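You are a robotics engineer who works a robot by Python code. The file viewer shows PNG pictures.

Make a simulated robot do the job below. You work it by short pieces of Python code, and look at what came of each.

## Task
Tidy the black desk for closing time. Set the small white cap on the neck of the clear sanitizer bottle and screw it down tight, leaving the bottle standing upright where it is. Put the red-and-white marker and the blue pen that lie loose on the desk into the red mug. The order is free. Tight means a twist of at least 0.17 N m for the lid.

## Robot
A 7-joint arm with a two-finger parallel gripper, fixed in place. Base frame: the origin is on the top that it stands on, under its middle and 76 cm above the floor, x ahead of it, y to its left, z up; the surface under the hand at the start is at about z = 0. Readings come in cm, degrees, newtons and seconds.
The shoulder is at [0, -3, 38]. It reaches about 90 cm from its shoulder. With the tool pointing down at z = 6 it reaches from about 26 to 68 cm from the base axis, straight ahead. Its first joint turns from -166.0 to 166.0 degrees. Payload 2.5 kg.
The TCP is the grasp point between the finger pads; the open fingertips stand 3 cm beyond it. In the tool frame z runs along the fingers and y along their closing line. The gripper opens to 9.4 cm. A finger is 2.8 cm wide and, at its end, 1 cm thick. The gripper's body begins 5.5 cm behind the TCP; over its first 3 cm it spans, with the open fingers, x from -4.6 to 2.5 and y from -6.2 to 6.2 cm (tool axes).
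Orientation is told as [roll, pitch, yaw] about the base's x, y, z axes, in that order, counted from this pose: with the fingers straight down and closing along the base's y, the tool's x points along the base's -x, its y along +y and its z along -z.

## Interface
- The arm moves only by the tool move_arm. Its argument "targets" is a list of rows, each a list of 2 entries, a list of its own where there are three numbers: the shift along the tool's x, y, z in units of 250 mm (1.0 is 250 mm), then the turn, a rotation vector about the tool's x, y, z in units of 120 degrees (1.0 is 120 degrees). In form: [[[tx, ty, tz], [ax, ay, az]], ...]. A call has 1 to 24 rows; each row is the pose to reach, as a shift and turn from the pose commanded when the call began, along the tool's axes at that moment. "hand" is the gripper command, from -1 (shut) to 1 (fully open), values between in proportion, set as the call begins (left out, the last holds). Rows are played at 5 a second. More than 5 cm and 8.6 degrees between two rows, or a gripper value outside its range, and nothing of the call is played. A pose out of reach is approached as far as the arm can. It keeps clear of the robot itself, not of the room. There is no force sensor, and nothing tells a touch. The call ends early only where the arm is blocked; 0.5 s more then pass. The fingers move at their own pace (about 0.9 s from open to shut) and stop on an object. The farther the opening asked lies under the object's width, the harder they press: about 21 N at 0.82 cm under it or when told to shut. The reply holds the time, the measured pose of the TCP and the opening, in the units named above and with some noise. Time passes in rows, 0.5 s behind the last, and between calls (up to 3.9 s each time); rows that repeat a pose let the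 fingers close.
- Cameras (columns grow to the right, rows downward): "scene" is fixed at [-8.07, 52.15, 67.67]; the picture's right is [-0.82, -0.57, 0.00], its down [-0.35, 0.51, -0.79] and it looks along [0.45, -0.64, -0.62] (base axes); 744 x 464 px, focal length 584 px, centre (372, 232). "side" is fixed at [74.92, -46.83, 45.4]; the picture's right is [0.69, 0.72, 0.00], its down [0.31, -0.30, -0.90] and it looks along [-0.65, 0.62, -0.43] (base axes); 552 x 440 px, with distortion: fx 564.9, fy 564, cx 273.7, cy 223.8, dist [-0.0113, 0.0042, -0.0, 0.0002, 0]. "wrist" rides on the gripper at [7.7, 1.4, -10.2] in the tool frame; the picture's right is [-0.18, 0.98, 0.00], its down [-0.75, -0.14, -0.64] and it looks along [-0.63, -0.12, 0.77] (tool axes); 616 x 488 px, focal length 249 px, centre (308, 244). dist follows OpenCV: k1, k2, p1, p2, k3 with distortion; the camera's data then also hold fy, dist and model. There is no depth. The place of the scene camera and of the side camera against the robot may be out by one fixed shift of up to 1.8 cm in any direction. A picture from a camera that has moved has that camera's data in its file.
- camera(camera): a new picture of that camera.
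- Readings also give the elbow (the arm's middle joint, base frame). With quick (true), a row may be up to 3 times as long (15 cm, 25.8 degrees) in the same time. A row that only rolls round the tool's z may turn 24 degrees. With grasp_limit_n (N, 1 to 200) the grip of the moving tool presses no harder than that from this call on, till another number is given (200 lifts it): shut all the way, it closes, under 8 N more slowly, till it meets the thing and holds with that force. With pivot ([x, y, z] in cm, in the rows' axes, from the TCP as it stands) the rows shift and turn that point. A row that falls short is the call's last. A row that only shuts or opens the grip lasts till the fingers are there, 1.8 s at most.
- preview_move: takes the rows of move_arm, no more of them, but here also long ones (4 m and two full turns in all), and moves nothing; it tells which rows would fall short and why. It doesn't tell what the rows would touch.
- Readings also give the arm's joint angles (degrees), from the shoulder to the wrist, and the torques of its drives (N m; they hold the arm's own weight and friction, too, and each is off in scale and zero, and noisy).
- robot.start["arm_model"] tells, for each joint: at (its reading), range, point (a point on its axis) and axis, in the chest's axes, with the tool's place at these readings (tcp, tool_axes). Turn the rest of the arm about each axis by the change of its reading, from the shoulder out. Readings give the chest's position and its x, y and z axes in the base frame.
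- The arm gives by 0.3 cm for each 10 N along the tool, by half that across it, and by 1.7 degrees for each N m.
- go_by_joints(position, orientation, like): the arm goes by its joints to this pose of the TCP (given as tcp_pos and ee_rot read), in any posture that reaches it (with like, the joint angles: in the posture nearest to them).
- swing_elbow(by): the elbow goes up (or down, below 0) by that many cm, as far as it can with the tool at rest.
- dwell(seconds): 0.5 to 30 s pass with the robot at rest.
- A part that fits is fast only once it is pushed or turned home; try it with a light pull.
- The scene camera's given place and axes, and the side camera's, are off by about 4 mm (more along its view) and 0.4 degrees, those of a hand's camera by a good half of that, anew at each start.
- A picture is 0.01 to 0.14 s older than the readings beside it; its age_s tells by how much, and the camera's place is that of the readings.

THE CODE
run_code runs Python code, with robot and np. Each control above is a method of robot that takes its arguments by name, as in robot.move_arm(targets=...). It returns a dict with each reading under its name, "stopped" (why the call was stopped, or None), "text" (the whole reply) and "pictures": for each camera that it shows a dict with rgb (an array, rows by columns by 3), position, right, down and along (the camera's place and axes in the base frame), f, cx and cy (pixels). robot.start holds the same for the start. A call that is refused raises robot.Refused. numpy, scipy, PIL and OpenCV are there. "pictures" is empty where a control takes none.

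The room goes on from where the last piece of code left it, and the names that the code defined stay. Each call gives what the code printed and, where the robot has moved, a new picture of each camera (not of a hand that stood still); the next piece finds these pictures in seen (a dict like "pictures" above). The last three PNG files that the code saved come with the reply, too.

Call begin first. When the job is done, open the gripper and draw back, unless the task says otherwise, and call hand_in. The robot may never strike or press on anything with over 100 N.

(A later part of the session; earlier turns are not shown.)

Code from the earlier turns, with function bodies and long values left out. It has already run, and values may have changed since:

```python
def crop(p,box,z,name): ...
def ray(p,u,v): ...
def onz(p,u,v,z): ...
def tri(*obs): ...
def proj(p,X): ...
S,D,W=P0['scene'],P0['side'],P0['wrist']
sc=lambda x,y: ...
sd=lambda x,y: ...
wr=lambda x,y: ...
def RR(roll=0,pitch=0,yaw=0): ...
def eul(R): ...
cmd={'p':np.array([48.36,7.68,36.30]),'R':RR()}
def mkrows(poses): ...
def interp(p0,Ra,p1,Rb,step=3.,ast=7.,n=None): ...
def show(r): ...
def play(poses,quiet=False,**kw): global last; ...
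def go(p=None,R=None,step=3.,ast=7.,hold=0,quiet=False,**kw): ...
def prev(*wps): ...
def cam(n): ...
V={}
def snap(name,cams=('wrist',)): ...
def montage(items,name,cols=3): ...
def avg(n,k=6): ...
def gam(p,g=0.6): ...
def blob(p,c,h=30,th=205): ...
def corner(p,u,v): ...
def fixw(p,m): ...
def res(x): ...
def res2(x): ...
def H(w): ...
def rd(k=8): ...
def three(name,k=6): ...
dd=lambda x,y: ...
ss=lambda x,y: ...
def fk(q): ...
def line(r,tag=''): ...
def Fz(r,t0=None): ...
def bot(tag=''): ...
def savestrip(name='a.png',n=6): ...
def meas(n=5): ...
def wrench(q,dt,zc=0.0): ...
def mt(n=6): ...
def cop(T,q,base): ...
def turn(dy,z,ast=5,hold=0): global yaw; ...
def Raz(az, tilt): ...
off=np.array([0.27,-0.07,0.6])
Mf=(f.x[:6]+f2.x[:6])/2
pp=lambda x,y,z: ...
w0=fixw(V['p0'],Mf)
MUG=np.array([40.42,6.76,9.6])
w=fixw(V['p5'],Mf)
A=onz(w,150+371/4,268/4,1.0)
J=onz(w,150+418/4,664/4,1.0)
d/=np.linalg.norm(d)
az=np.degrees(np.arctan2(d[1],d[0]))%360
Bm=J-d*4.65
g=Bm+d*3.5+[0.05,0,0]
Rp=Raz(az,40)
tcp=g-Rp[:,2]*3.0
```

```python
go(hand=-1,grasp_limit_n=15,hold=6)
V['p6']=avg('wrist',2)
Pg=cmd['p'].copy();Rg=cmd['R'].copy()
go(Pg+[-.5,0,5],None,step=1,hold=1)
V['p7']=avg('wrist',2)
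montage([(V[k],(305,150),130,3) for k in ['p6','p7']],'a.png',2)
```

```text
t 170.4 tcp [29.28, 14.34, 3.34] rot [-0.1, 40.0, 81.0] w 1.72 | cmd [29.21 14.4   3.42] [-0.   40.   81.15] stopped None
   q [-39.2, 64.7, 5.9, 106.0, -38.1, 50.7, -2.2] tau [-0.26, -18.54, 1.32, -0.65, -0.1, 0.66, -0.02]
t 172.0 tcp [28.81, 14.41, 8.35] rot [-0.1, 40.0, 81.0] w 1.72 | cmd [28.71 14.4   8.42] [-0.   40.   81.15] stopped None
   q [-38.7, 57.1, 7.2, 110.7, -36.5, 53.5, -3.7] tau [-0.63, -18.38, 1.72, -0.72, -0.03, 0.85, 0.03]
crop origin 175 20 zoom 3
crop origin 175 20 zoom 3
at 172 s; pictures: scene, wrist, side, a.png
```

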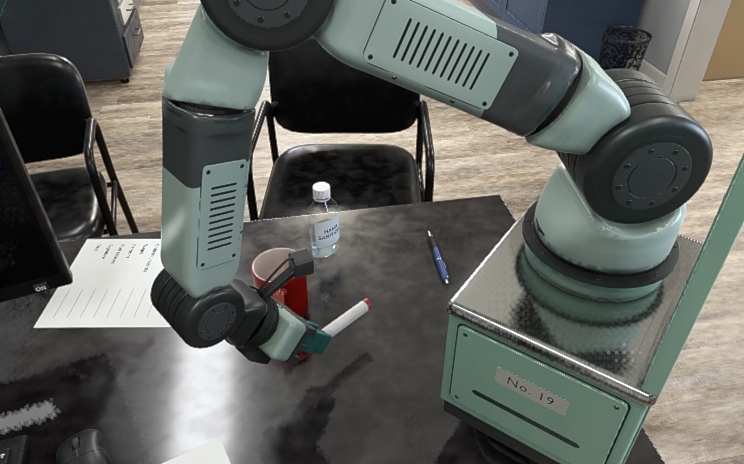

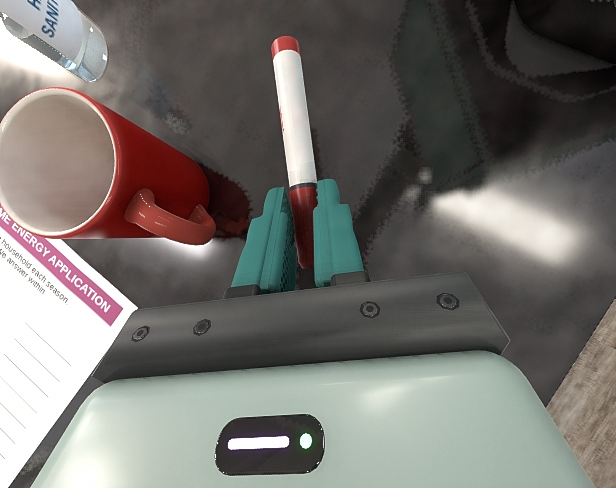

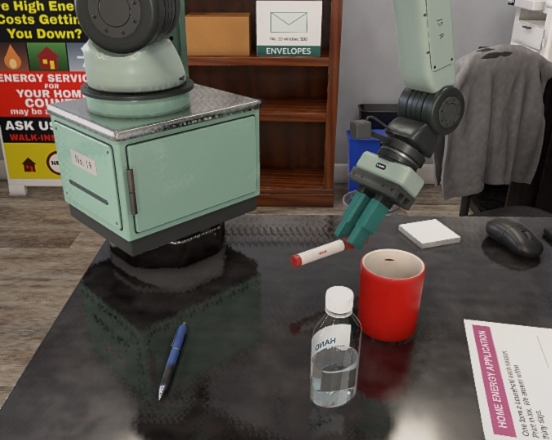

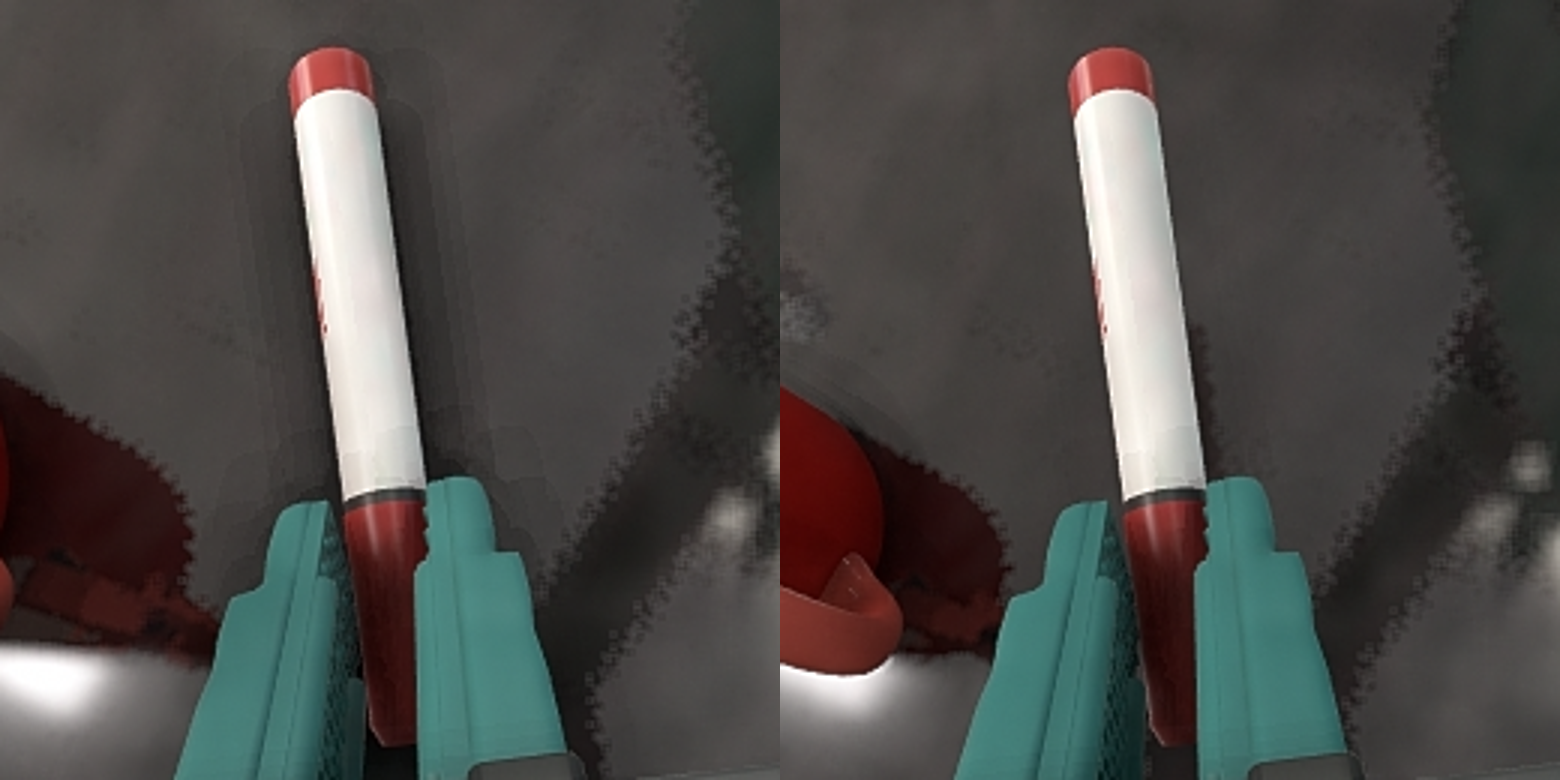

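```python
e_m=Rg.T@(np.array([27.38,2.75,0.95])-Pg);u_m=Rg.T@d;print(e_m,u_m)
Rr=Raz(100,-38);h=np.array([np.cos(np.radians(100)),np.sin(np.radians(100)),0])
low=MUG+h*1.3;low[2]=1.2
Pr=low-Rr@e_m;ur=Rr@u_m;print(Pr,ur)
Pab=Pr-ur*12
wps=[([28.5,14.4,22],Rg),([34,17,27],Raz(235,0)),([38,17,27],Raz(165,-10)),([39,14,27],Raz(100,-20)),(Pab,Rr),(Pr,Rr)]
prev(*wps)
for p,R in wps[:-1]: go(p,R,step=2.5,ast=6)
go(hold=1)
```

```text
[7.45 0.02 9.47] [0.77 0.   0.64]
[40.18  8.   13.25] [-0.04  0.2  -0.98]
every row is in reach
t 173.6 tcp [28.6, 14.29, 22.11] rot [-0.1, 39.9, 81.0] w 1.72 | cmd [28.5 14.4 22. ] [-0.   40.   81.15] stopped None
   q [-36.0, 37.6, 11.0, 115.9, -30.7, 66.2, -11.6] tau [-0.36, -15.09, 1.39, -2.64, -0.21, 0.82, 0.01]
t 175.6 tcp [34.0, 16.91, 26.95] rot [0.0, 0.0, 55.1] w 1.72 | cmd [34. 17. 27.] [-0.  0. 55.] stopped None
   q [-17.0, 21.7, 15.7, 121.2, -9.2, 38.3, -16.2] tau [-0.67, -12.97, 1.89, -4.62, -0.02, 0.02, -0.03]
t 178.4 tcp [38.02, 17.02, 26.89] rot [-0.1, -9.9, -15.2] w 1.72 | cmd [38. 17. 27.] [ -0. -10. -15.] stopped None
   q [-37.6, 22.8, -7.9, 119.2, -7.8, 31.5, 52.2] tau [-0.47, -13.52, 0.15, -4.68, -0.24, -0.18, -0.03]
t 181.0 tcp [39.04, 14.01, 26.88] rot [0.0, -20.0, -80.2] w 1.72 | cmd [39. 14. 27.] [ -0. -20. -80.] stopped None
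   q [-56.2, 31.9, -30.8, 110.9, -4.5, 47.6, 111.8] tau [-0.53, -14.39, -1.91, -3.99, -0.48, 0.02, 0.0]
t 182.3 tcp [40.66, 5.57, 24.97] rot [0.0, -38.3, -80.2] w 1.72 | cmd [40.62  5.54 24.99] [ -0. -38. -80.] stopped None
   q [-58.8, 40.0, -39.1, 114.1, -18.3, 45.1, 119.2] tau [-0.48, -14.86, -3.28, -3.11, -0.64, 0.18, 0.0]
t 182.8 tcp [40.66, 5.56, 24.95] rot [-0.1, -38.2, -80.1] w 1.72 | cmd [40.62  5.54 24.99] [ -0. -38. -80.] stopped None
   q [-58.7, 40.0, -39.1, 114.1, -18.3, 45.0, 119.1] tau [-0.18, -15.05, -2.9, -3.51, -0.56, 0.3, -0.08]
at 183 s; pictures: scene, wrist, side
```

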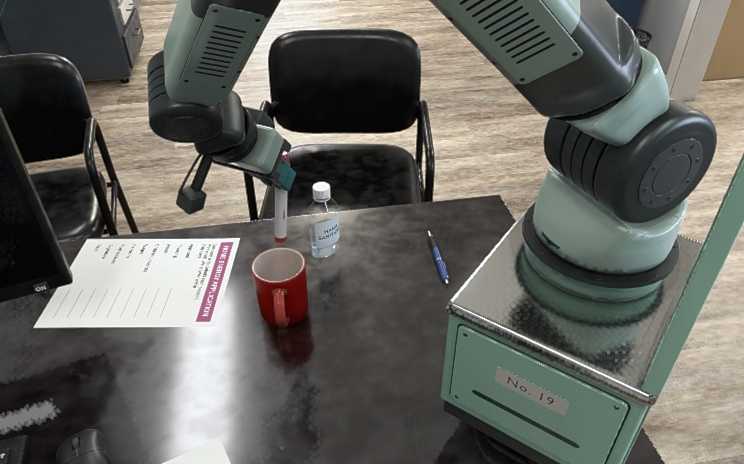

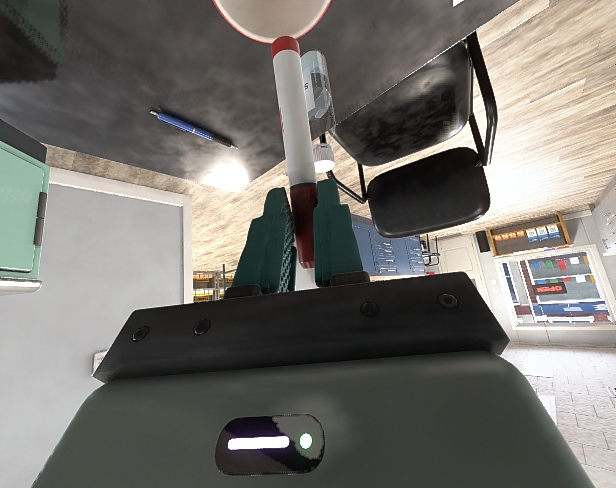

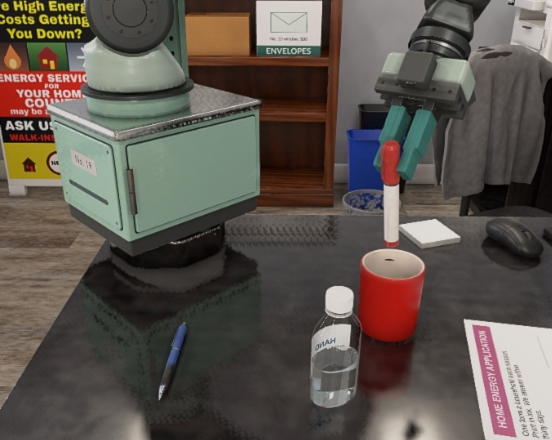

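```python
X,e=tri((S,280.5,241),(D,391,245));print(X-off,e,'expected',cmd['p']+cmd['R']@e_m)
if np.linalg.norm((X-off-MUG)[:2])<2.0:
    go(Pr-ur*4,Rr,step=1.5,hold=1)
    go(Pr-ur*0.6,Rr,step=.7,hold=1)
    crop(gam(cam('side'),.8),(340,170,480,350),5,'a.png')
```

```text
[40.8   5.39 12.95] [0.02, 0.02] expected [40.63  5.58 12.94]
t 184.4 tcp [40.38, 7.12, 17.22] rot [0.0, -38.3, -80.2] w 1.72 | cmd [40.33  7.18 17.16] [ -0. -38. -80.] stopped None
   q [-57.8, 50.9, -35.3, 112.4, -14.5, 38.1, 123.0] tau [0.33, -17.09, -3.23, -2.14, -0.45, 0.27, -0.05]
t 185.9 tcp [40.27, 7.83, 13.77] rot [0.0, -38.2, -80.2] w 1.72 | cmd [40.2   7.88 13.83] [ -0. -38. -80.] stopped None
   q [-57.6, 55.5, -33.7, 110.9, -12.9, 35.8, 124.6] tau [0.31, -16.36, -3.34, -1.55, -0.4, 0.27, -0.02]
at 186 s; pictures: scene, wrist, side, a.png
```

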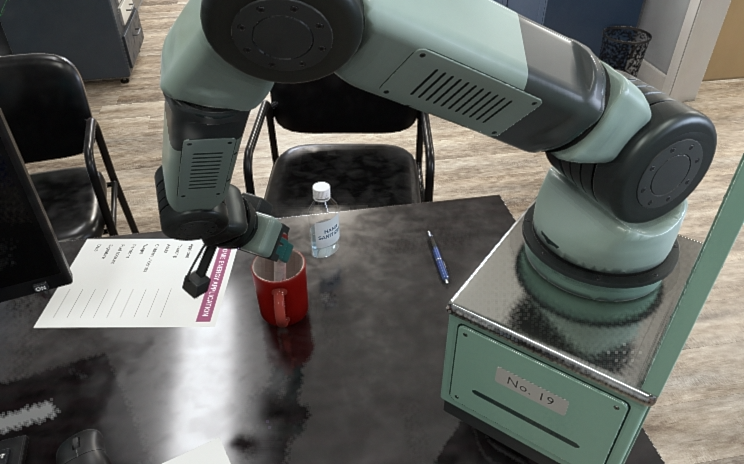

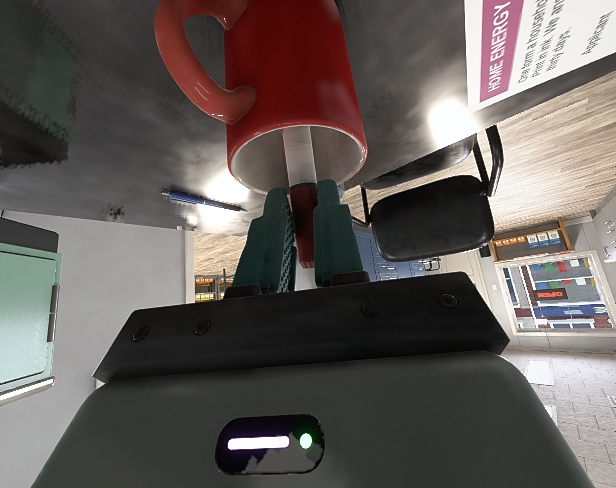

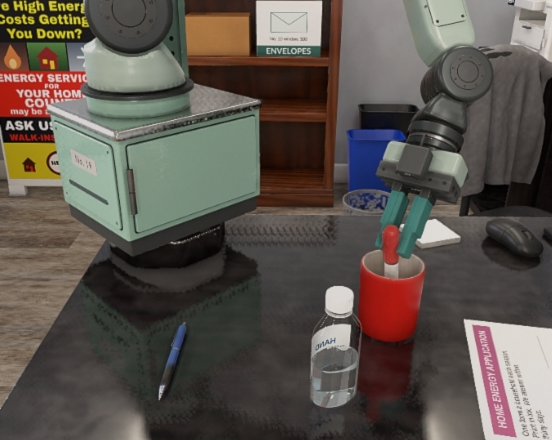

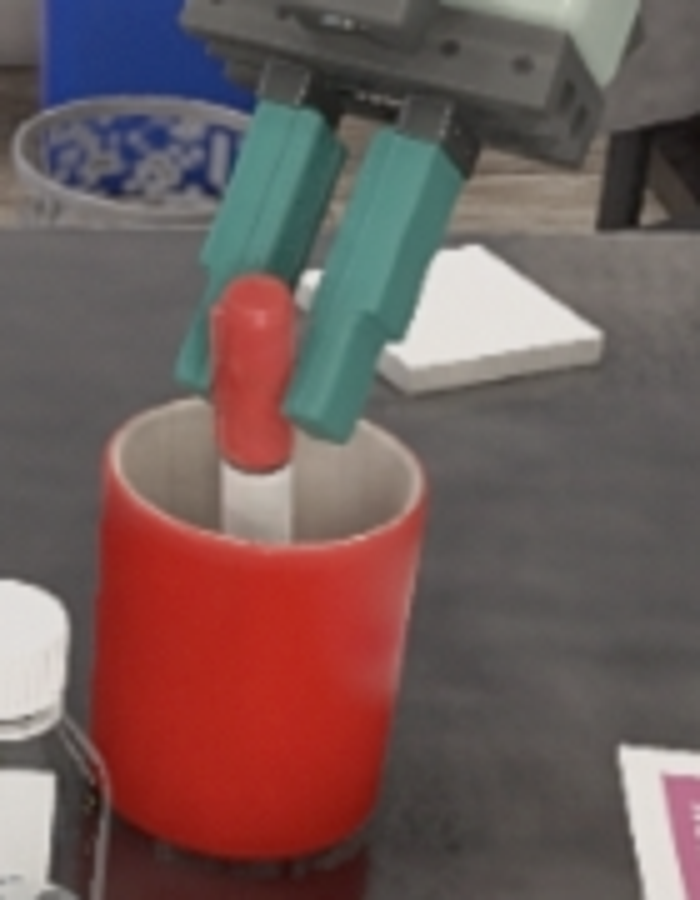

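```python
go(Pr+ur*0.05,Rr,step=.3,hold=1)
go(hand=H(3.2),grasp_limit_n=200,hold=5)
go(cmd['p']-Rr[:,2]*5+[0,0,1],Rr,step=1.5)
go([39,14,27],Raz(100,-15),hold=1)
crop(gam(cam('side'),.8),(340,190,480,350),5,'a.png')
```

```text
t 186.8 tcp [40.15, 7.99, 13.27] rot [0.0, -38.1, -80.2] w 1.72 | cmd [40.18  8.01 13.2 ] [ -0. -38. -80.] stopped None
   q [-57.5, 56.4, -33.4, 110.6, -12.6, 35.4, 124.9] tau [-0.54, -16.97, -3.77, -1.48, -0.47, 0.28, 0.03]
t 188.6 tcp [40.15, 7.99, 13.26] rot [0.0, -38.1, -80.2] w 3.26 | cmd [40.18  8.01 13.2 ] [ -0. -38. -80.] stopped None
   q [-57.6, 56.4, -33.4, 110.6, -12.6, 35.4, 124.9] tau [-0.2, -17.46, -3.48, -1.74, -0.47, 0.33, -0.05]
t 189.8 tcp [39.61, 11.08, 17.94] rot [0.0, -38.1, -80.2] w 3.26 | cmd [39.65 11.04 18.14] [ -0. -38. -80.] stopped None
   q [-61.5, 50.4, -34.6, 109.4, -12.5, 43.4, 124.3] tau [-0.15, -17.24, -3.61, -2.64, -0.57, 0.41, -0.05]
t 191.0 tcp [39.02, 13.97, 27.1] rot [0.3, -15.1, -80.0] w 3.26 | cmd [39. 14. 27.] [ -0. -15. -80.] stopped None
   q [-51.2, 29.5, -26.5, 111.9, -2.5, 45.6, 109.0] tau [-0.1, -14.44, -1.1, -4.68, -0.25, 0.12, -0.08]
at 191 s; pictures: scene, wrist, side, a.png
```

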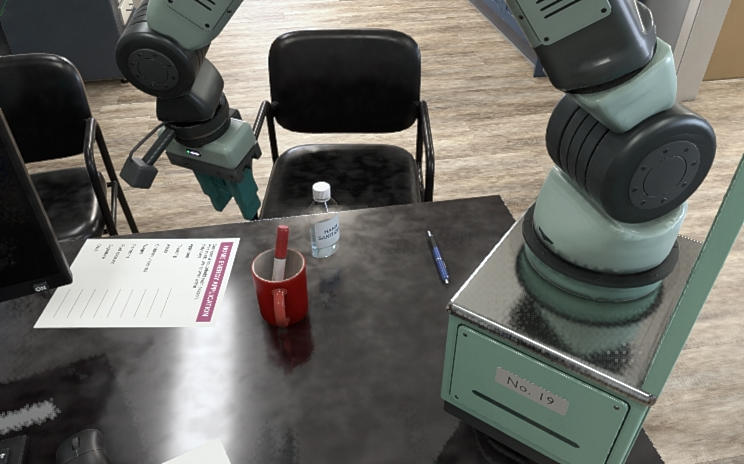

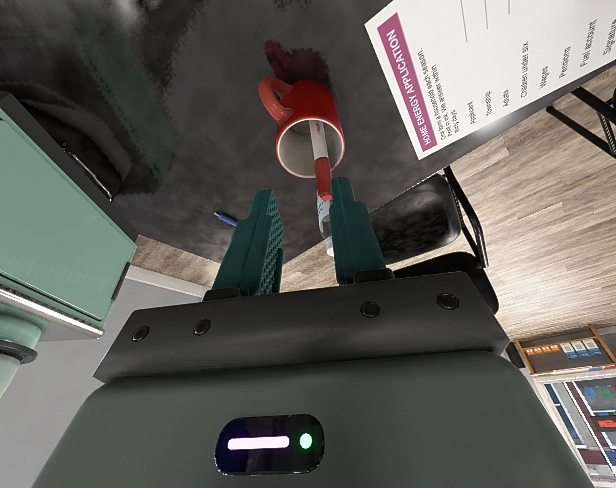

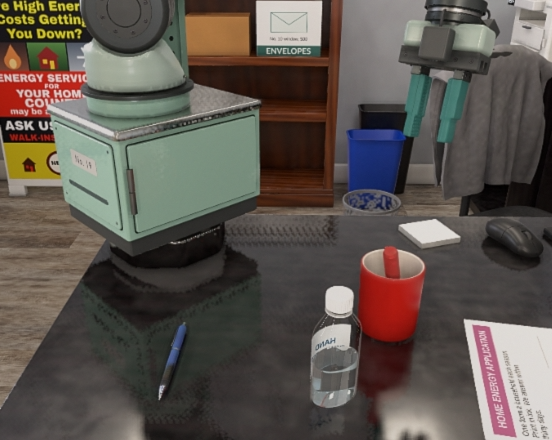

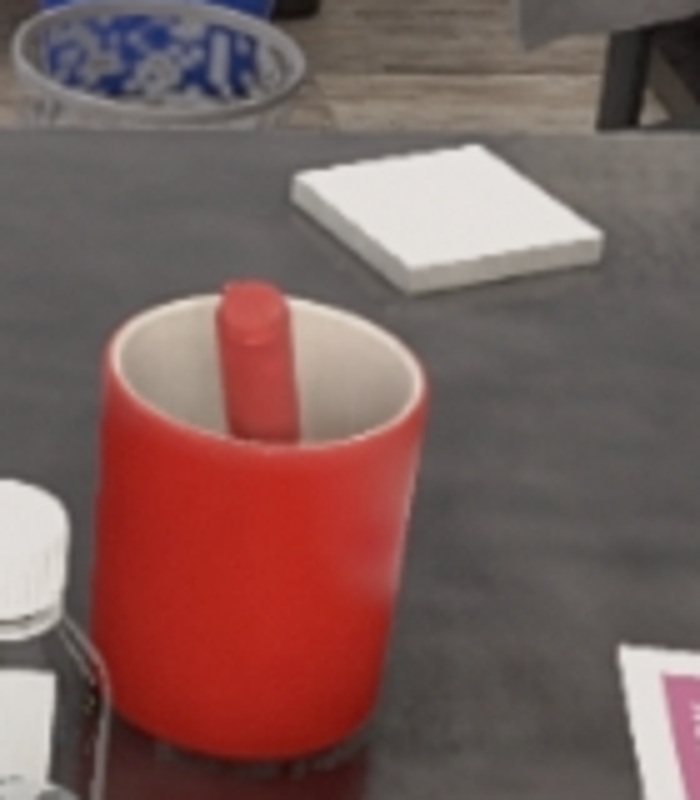

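```python
pt=np.array([32.01,-23.11,1.39])-off;pe=np.array([22.28,-12.75,1.46])-off
d=pe-pt;d[2]=0;Lp=np.linalg.norm(d);d/=Lp;az=np.degrees(np.arctan2(d[1],d[0]))%360;print(Lp,az)
g=pt+d*3.8;g[2]=0.95
Rp=Raz(az,35);tcp=g-Rp[:,2]*3
wps=[([43,2,25],Raz(120,0)),([36,-12,26],Raz(az,10)),(tcp+[0,0,14],Raz(az,25)),(tcp+[0,0,5],Rp),(tcp,Rp)]
prev(*wps)
go(*wps[0],hold=1);V['q0']=avg('wrist',3)
crop(V['q0'],(220,20,420,220),4,'a.png')
go(*wps[1],hand=H(4.0));go(*wps[2]);go(*wps[3],step=2,hold=2)
V['q1']=avg('wrist',3)
crop(V['q1'],(200,0,420,290),4,'b.png')
```

```text
14.212758352972864 133.20385684750428
every row is in reach
t 192.7 tcp [42.96, 2.03, 25.01] rot [0.0, -0.1, -60.0] w 3.26 | cmd [43.  2. 25.] [  0.   0. -60.] stopped None
   q [-16.2, 28.1, -12.0, 114.2, 9.1, 38.5, 58.5] tau [-0.41, -15.0, 0.06, -4.42, -0.05, -0.01, 0.0]
t 194.3 tcp [36.08, -12.06, 25.99] rot [0.2, 10.0, -46.9] w 4.05 | cmd [ 36. -12.  26.] [  0.   10.  -46.8] stopped None
   q [9.9, 23.6, -8.5, 120.3, 11.8, 45.6, 20.0] tau [0.5, -13.15, -0.03, -4.44, -0.11, 0.18, -0.08]
t 195.8 tcp [30.4, -21.58, 17.46] rot [0.1, 24.9, -46.9] w 4.05 | cmd [ 30.32 -21.52  17.41] [  0.   25.  -46.8] stopped None
   q [27.7, 40.6, -8.7, 113.9, 13.6, 51.4, 0.4] tau [-0.59, -16.74, -0.08, -2.38, -0.19, 0.36, 0.03]
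t 197.3 tcp [30.31, -21.53, 8.22] rot [0.0, 35.2, -46.7] w 4.05 | cmd [ 30.32 -21.52   8.41] [  0.   35.  -46.8] stopped None
   q [30.2, 57.8, -6.5, 103.2, 14.7, 55.0, -1.0] tau [-0.15, -19.24, 0.51, -1.6, -0.01, 0.63, -0.05]
at 197 s; pictures: scene, wrist, side, a.png, b.png
```

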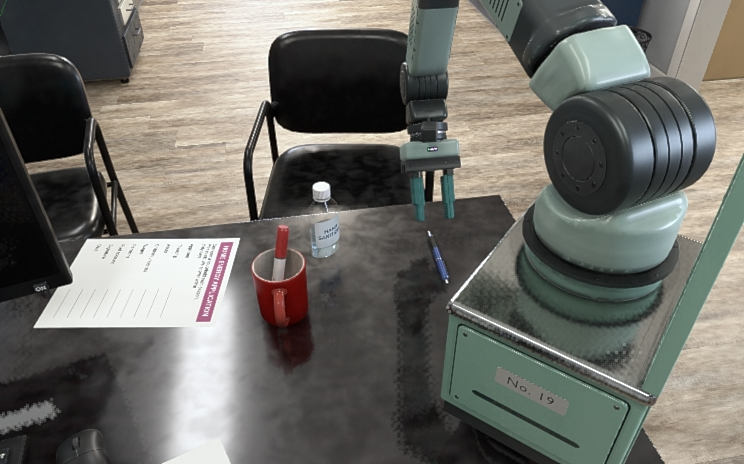

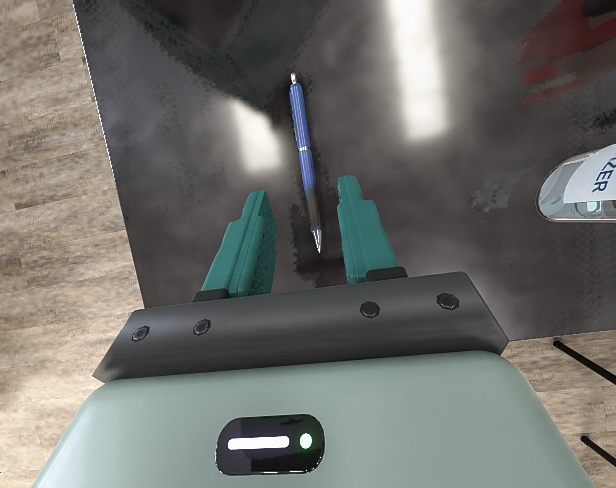

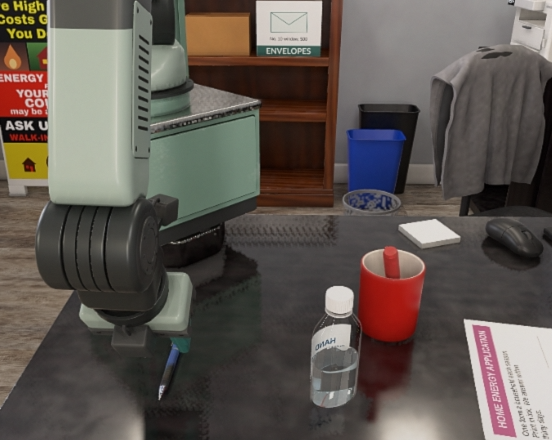

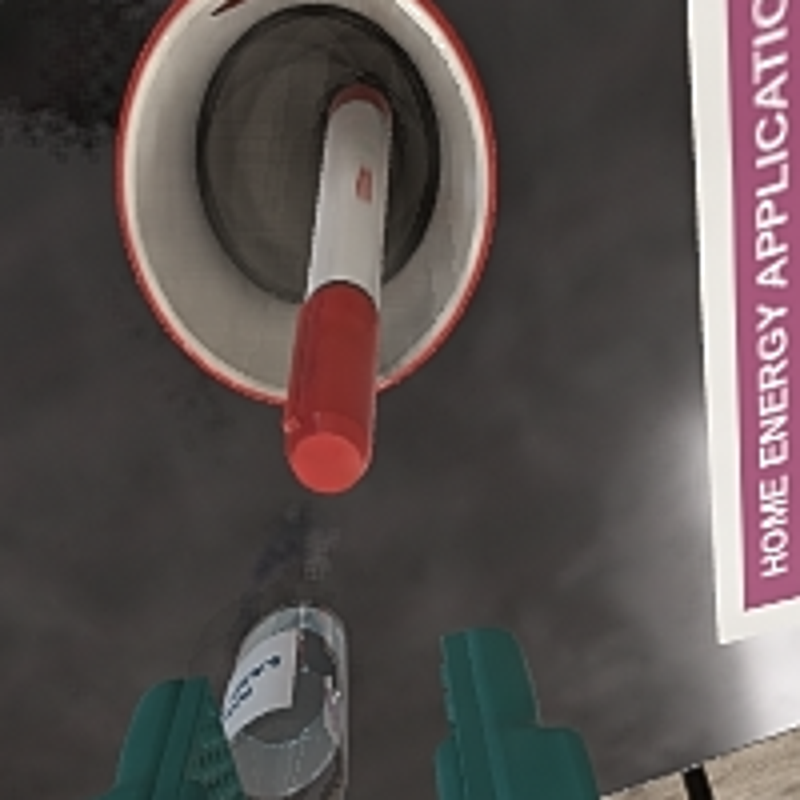

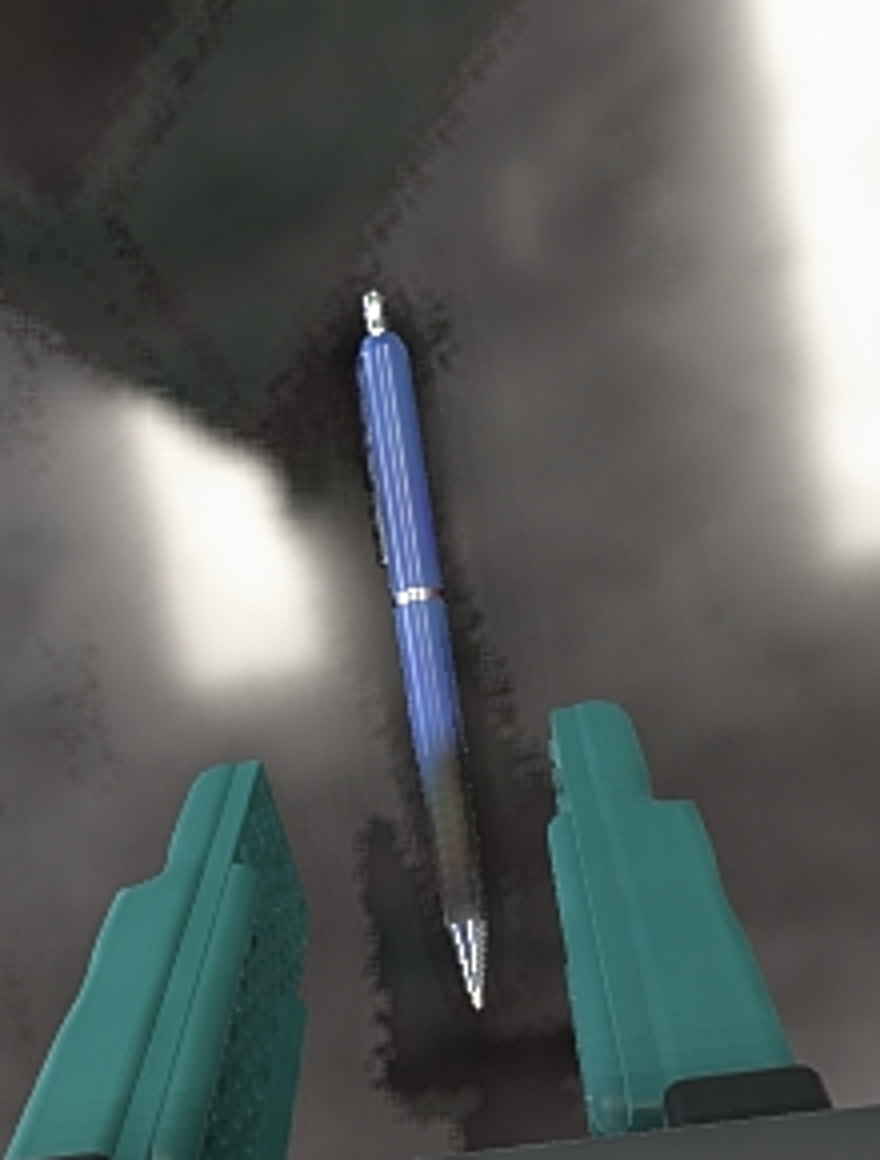

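```python
w=fixw(V['q1'],Mf)
pe=onz(w,200+372/4,291/4,0.6);pt=onz(w,200+480/4,1010/4,0.55);print(pt,pe,np.linalg.norm(pe-pt))
wq=fixw(V['q0'],Mf);print('marker bottom',onz(wq,220+360/4,20+105/4,1.2),'top',onz(wq,220+328/4,20+462/4,13.0),'rim c',onz(wq,220+306/4,20+180/4,9.6))
d=pe-pt;d[2]=0;Lp=np.linalg.norm(d);d/=Lp;az=np.degrees(np.arctan2(d[1],d[0]))%360
g=pt+d*4.4;g[2]=0.95
Rp=Raz(az,35);tcp=g-Rp[:,2]*3
go(tcp+[0,0,1.5],Rp,step=1.2)
go(tcp,Rp,step=.4,hold=2)
V['q2']=avg('wrist',3)
crop(V['q2'],(200,0,420,290),4,'b.png')
crop(gam(avg('scene',2),.7),(390,190,480,300),8,'a.png')
```

```text
[ 31.94 -22.96   0.55] [ 22.01 -12.57   0.6 ] 14.374341961314117
marker bottom [41.02  8.47  1.2 ] top [42.29  2.94 13.  ] rim c [40.28  7.15  9.6 ]
t 198.3 tcp [30.21, -21.11, 4.88] rot [0.1, 35.3, -46.2] w 4.05 | cmd [ 30.09 -21.03   4.91] [  0.    35.   -46.34] stopped None
   q [30.3, 62.4, -5.8, 101.7, 15.1, 51.9, -1.6] tau [0.22, -19.38, 0.21, -1.36, -0.06, 0.57, -0.05]
t 199.6 tcp [30.16, -20.97, 3.25] rot [0.0, 35.3, -46.2] w 4.05 | cmd [ 30.09 -21.03   3.41] [  0.    35.   -46.34] stopped None
   q [30.4, 64.6, -5.6, 100.5, 15.4, 50.9, -1.7] tau [0.2, -18.83, 0.39, -1.45, -0.09, 0.54, -0.06]
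at 200 s; pictures: scene, wrist, side, b.png, a.png
```

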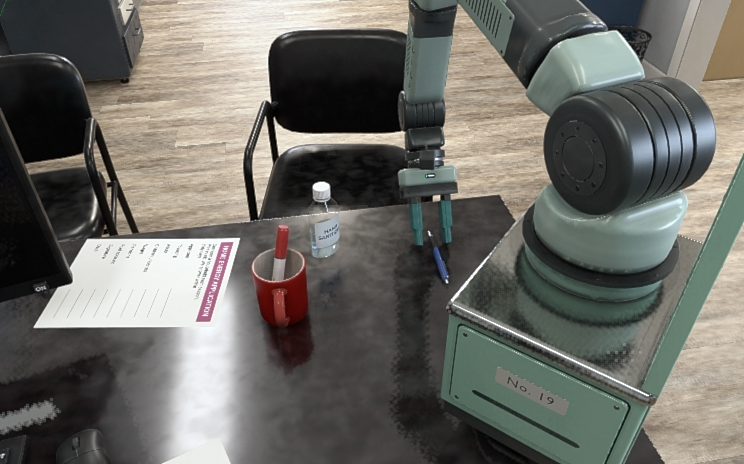

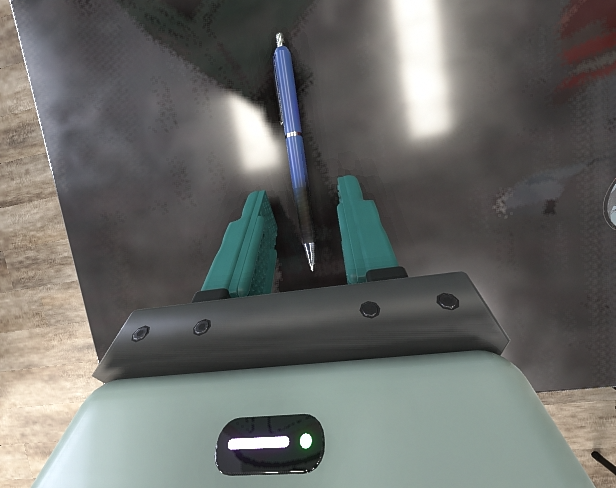

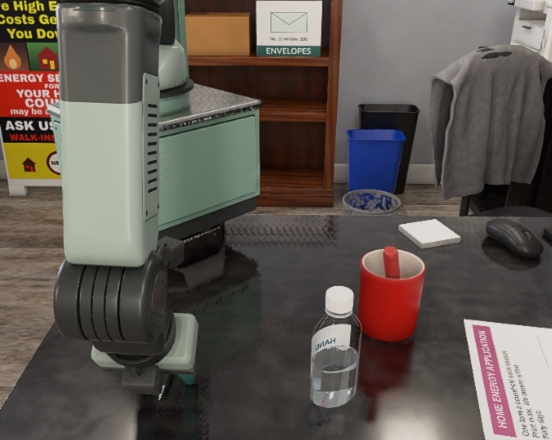

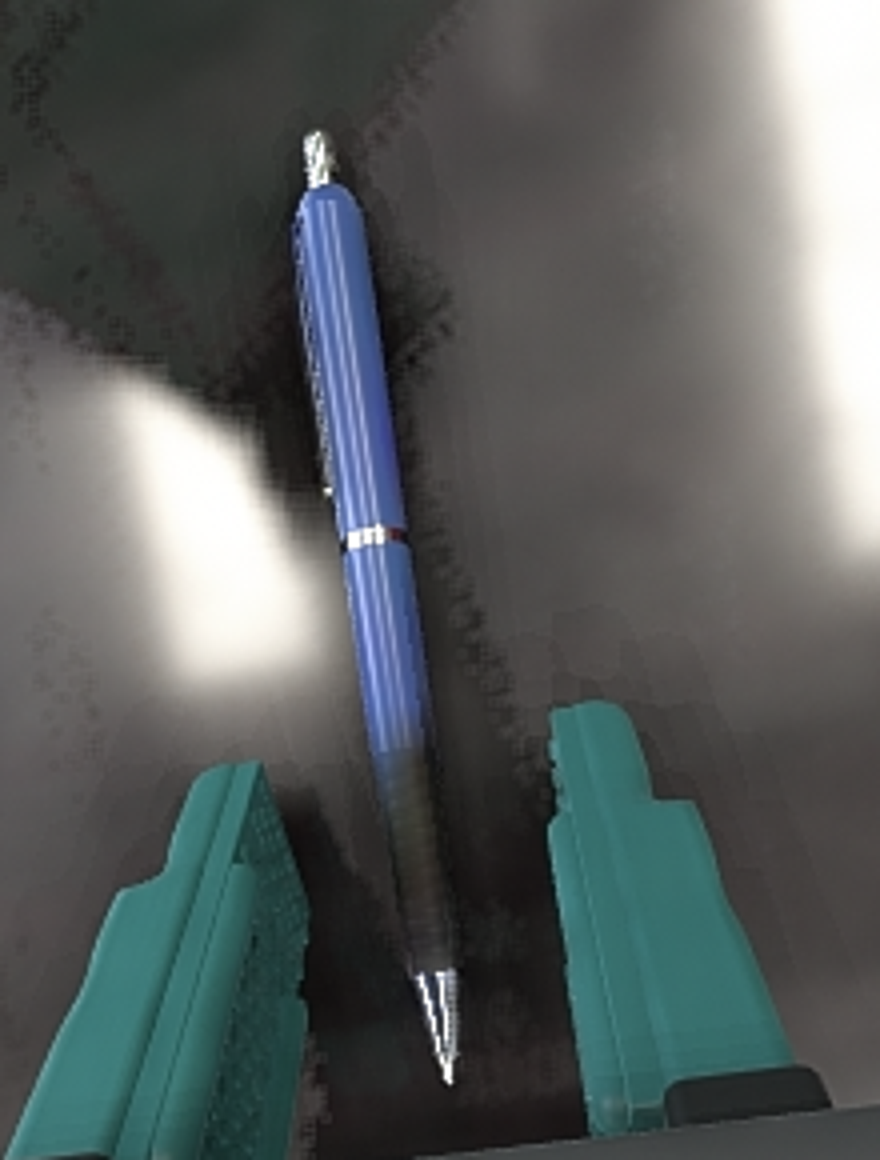

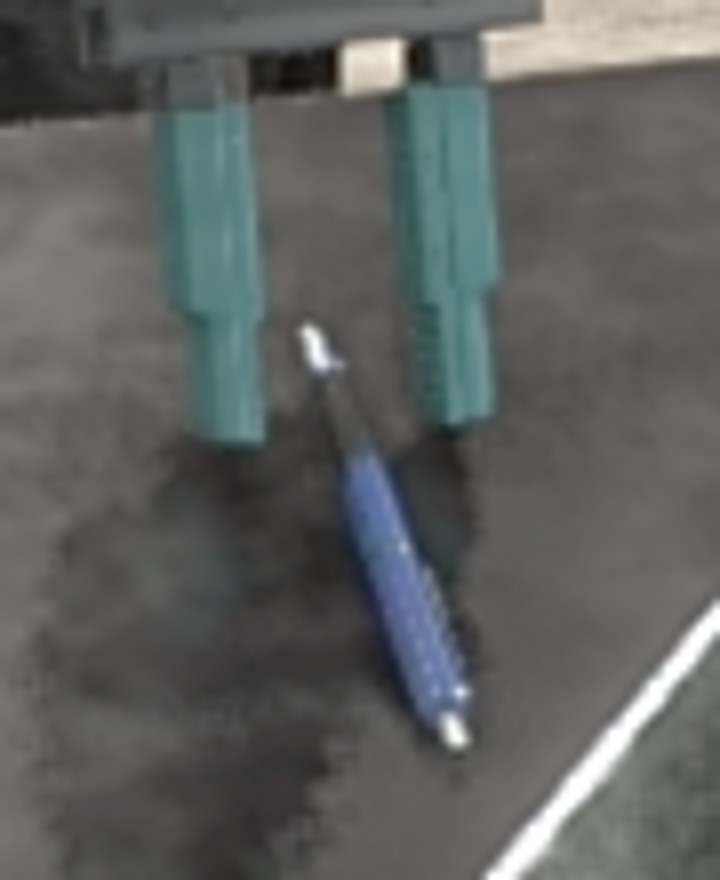

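```python
go(hand=-1,grasp_limit_n=15,hold=6)
V['q3']=avg('wrist',2)
Pg=cmd['p'].copy();Rg=cmd['R'].copy()
go(Pg+[0,0,4],None,step=.8,hold=1)
V['q4']=avg('wrist',2)
montage([(V[k],(305,150),130,3) for k in ['q3','q4']],'a.png',2)
```

```text
t 202.4 tcp [30.17, -20.96, 3.25] rot [0.1, 35.3, -46.2] w 0.85 | cmd [ 30.09 -21.03   3.41] [  0.    35.   -46.34] stopped None
   q [30.4, 64.6, -5.6, 100.5, 15.4, 50.9, -1.7] tau [-0.18, -19.09, 0.31, -1.17, -0.09, 0.64, -0.05]
t 203.8 tcp [30.01, -21.14, 7.4] rot [0.1, 35.1, -46.2] w 0.85 | cmd [ 30.09 -21.03   7.41] [  0.    35.   -46.34] stopped None
   q [30.0, 58.7, -6.2, 103.7, 14.8, 53.6, -1.3] tau [-0.31, -18.41, 0.26, -1.84, -0.1, 0.75, -0.01]
crop origin 175 20 zoom 3
crop origin 175 20 zoom 3
at 204 s; pictures: scene, wrist, side, a.png
```

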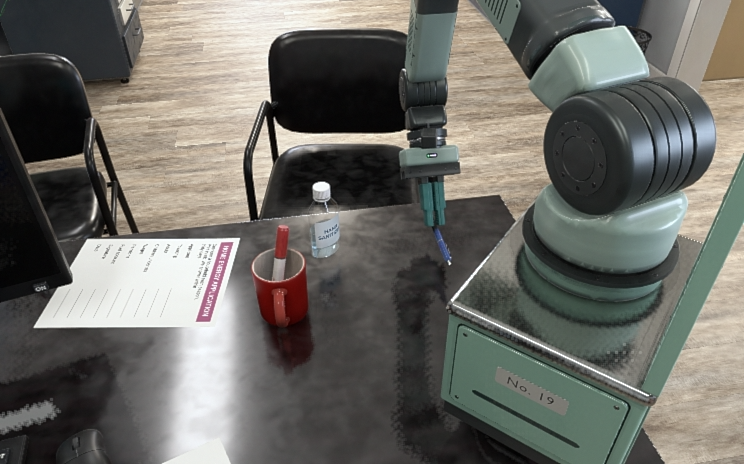

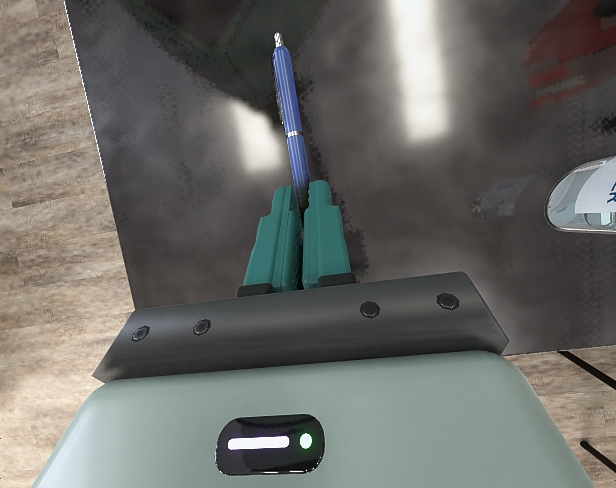

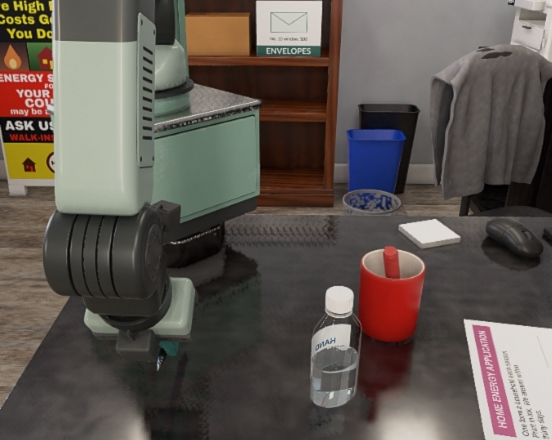

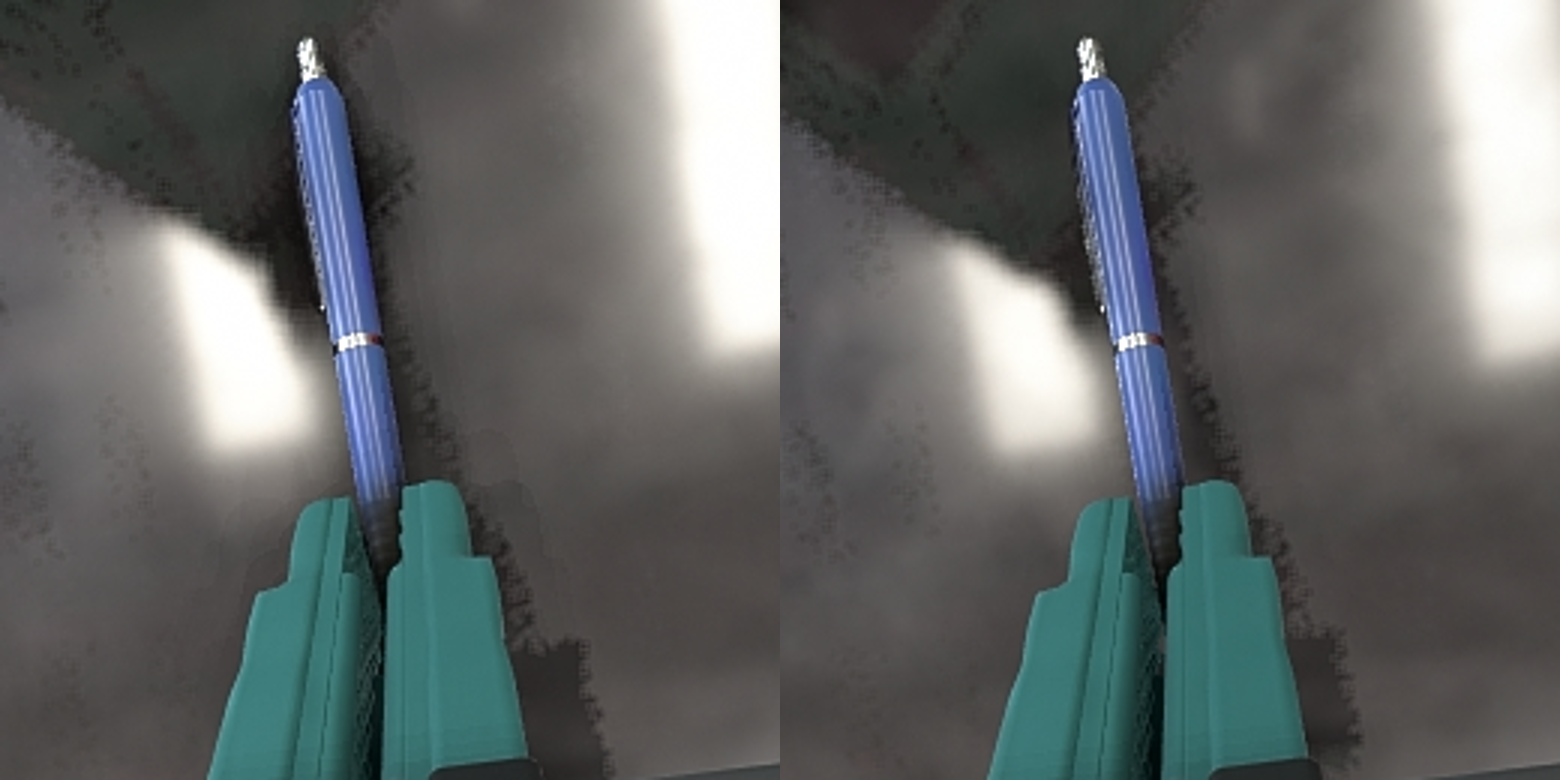

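```python
e_p=Rg.T@(np.array([22.0,-12.6,0.65])-Pg);u_p=Rg.T@d;print(e_p,u_p)
Rr=Raz(100,-44)
low=np.array([38.75,7.9,1.15])
Pr=low-Rr@e_p;ur=Rr@u_p;print(Pr,ur)
Pab=Pr-ur*14
wps=[([33,-20,22],Rg),([37,-12,30],Raz(125,5)),([39,4,31],Raz(100,-20)),(Pab+[0,0,2],Rr),(Pab,Rr),(Pr,Rr)]
for p,R in wps: print(p+R@e_p)
prev(*wps)
for p,R in wps[:-1]: go(p,R,step=2.5,ast=6)
go(hold=1)
```

```text
[ 7.99 -0.03  8.96] [0.82 0.   0.57]
[38.7   8.38 13.14] [-0.03  0.19 -0.98]
[ 24.91 -11.57  19.24]
[31.96 -4.86 21.77]
[38.2   8.37 19.85]
[39.21  5.27 16.89]
[39.21  5.27 14.89]
[38.75  7.9   1.15]
every row is in reach
t 205.5 tcp [33.04, -20.12, 22.09] rot [0.1, 35.1, -46.2] w 0.85 | cmd [ 33. -20.  22.] [  0.    35.   -46.34] stopped None
   q [26.3, 41.2, -7.5, 103.9, 13.0, 70.4, 4.6] tau [0.32, -16.91, 0.32, -3.66, 0.06, 0.71, -0.01]
t 207.1 tcp [37.11, -12.12, 30.0] rot [0.4, 5.1, -55.0] w 0.85 | cmd [ 37. -12.  30.] [ -0.   5. -55.] stopped None
   q [6.6, 17.9, -10.5, 119.4, 9.0, 47.2, 31.9] tau [0.39, -12.02, 0.66, -4.72, 0.06, 0.12, -0.07]
t 208.8 tcp [38.96, 4.05, 31.04] rot [-0.1, -20.3, -80.3] w 0.85 | cmd [39.  4. 31.] [ -0. -20. -80.] stopped None
   q [-35.8, 19.9, -18.3, 117.8, -19.0, 48.0, 111.9] tau [0.52, -12.99, -0.3, -4.7, -0.34, 0.09, -0.08]
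t 210.3 tcp [39.25, 5.67, 28.81] rot [0.2, -44.0, -80.2] w 0.85 | cmd [39.16  5.75 28.88] [ -0. -44. -80.] stopped None
   q [-49.6, 31.7, -22.5, 114.9, -36.1, 57.2, 134.6] tau [-0.76, -14.83, -1.21, -3.56, -0.69, 0.54, 0.02]
t 211.0 tcp [39.16, 5.72, 26.84] rot [0.2, -44.0, -80.2] w 0.85 | cmd [39.16  5.75 26.88] [ -0. -44. -80.] stopped None
   q [-49.6, 34.2, -22.4, 115.3, -36.1, 54.8, 136.2] tau [0.36, -15.3, -1.47, -3.31, -0.64, 0.47, -0.06]
t 211.5 tcp [39.22, 5.81, 26.97] rot [0.2, -44.0, -80.2] w 0.85 | cmd [39.16  5.75 26.88] [ -0. -44. -80.] stopped None
   q [-49.6, 34.2, -22.4, 115.4, -36.1, 54.7, 136.2] tau [-0.11, -15.17, -1.31, -3.69, -0.59, 0.53, 0.0]
at 212 s; pictures: scene, wrist, side
```

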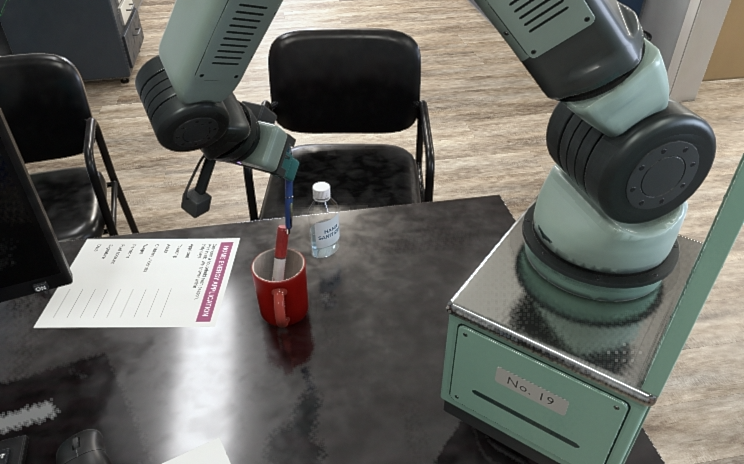

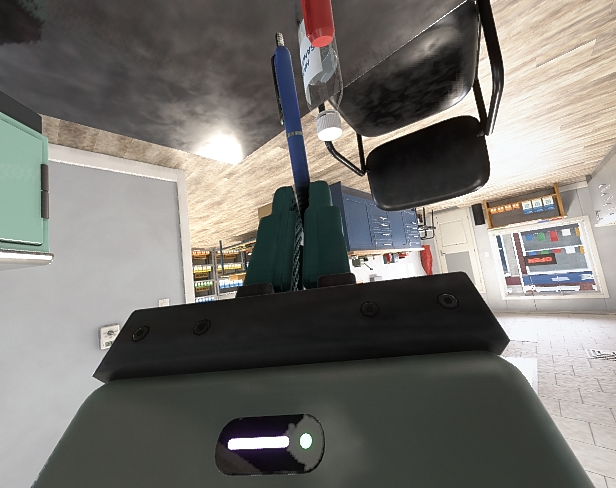

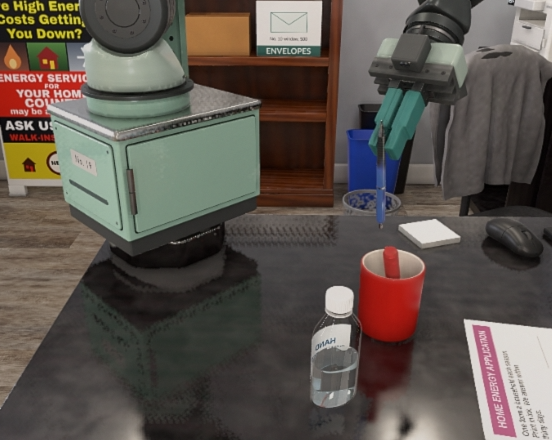

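```python
X,e=tri((S,289,233),(D,381,229));print(X-off,e,'expected',cmd['p']+cmd['R']@e_p)
if np.linalg.norm(X-off-(cmd['p']+cmd['R']@e_p))<1.0:
    go(Pr-ur*7,Rr,step=1.5,hold=1)
    a=cam('wrist')
    go(Pr-ur*1.5,Rr,step=1,hold=1)
    crop(gam(cam('side'),.8),(340,170,480,350),5,'a.png')
    montage([(gam(p,.7),(305,130),120,3) for p in (a,cam('wrist'))],'b.png',2)
```

```text
[39.41  4.92 14.78] [0.03, 0.03] expected [39.21  5.27 14.89]
t 212.9 tcp [38.98, 7.0, 20.06] rot [0.2, -44.0, -80.2] w 0.85 | cmd [38.93  7.06 20.01] [ -0. -44. -80.] stopped None
   q [-50.3, 43.9, -21.5, 114.3, -35.2, 48.2, 141.7] tau [-0.14, -16.86, -1.63, -2.31, -0.51, 0.51, -0.03]
t 214.6 tcp [38.75, 8.03, 14.71] rot [0.2, -44.0, -80.2] w 0.85 | cmd [38.75  8.1  14.61] [ -0. -44. -80.] stopped None
   q [-51.1, 51.8, -20.7, 112.0, -34.1, 44.0, 145.3] tau [-0.14, -17.18, -1.81, -1.99, -0.36, 0.72, -0.06]
crop origin 185 10 zoom 3
crop origin 185 10 zoom 3
at 215 s; pictures: scene, wrist, side, a.png, b.png
```

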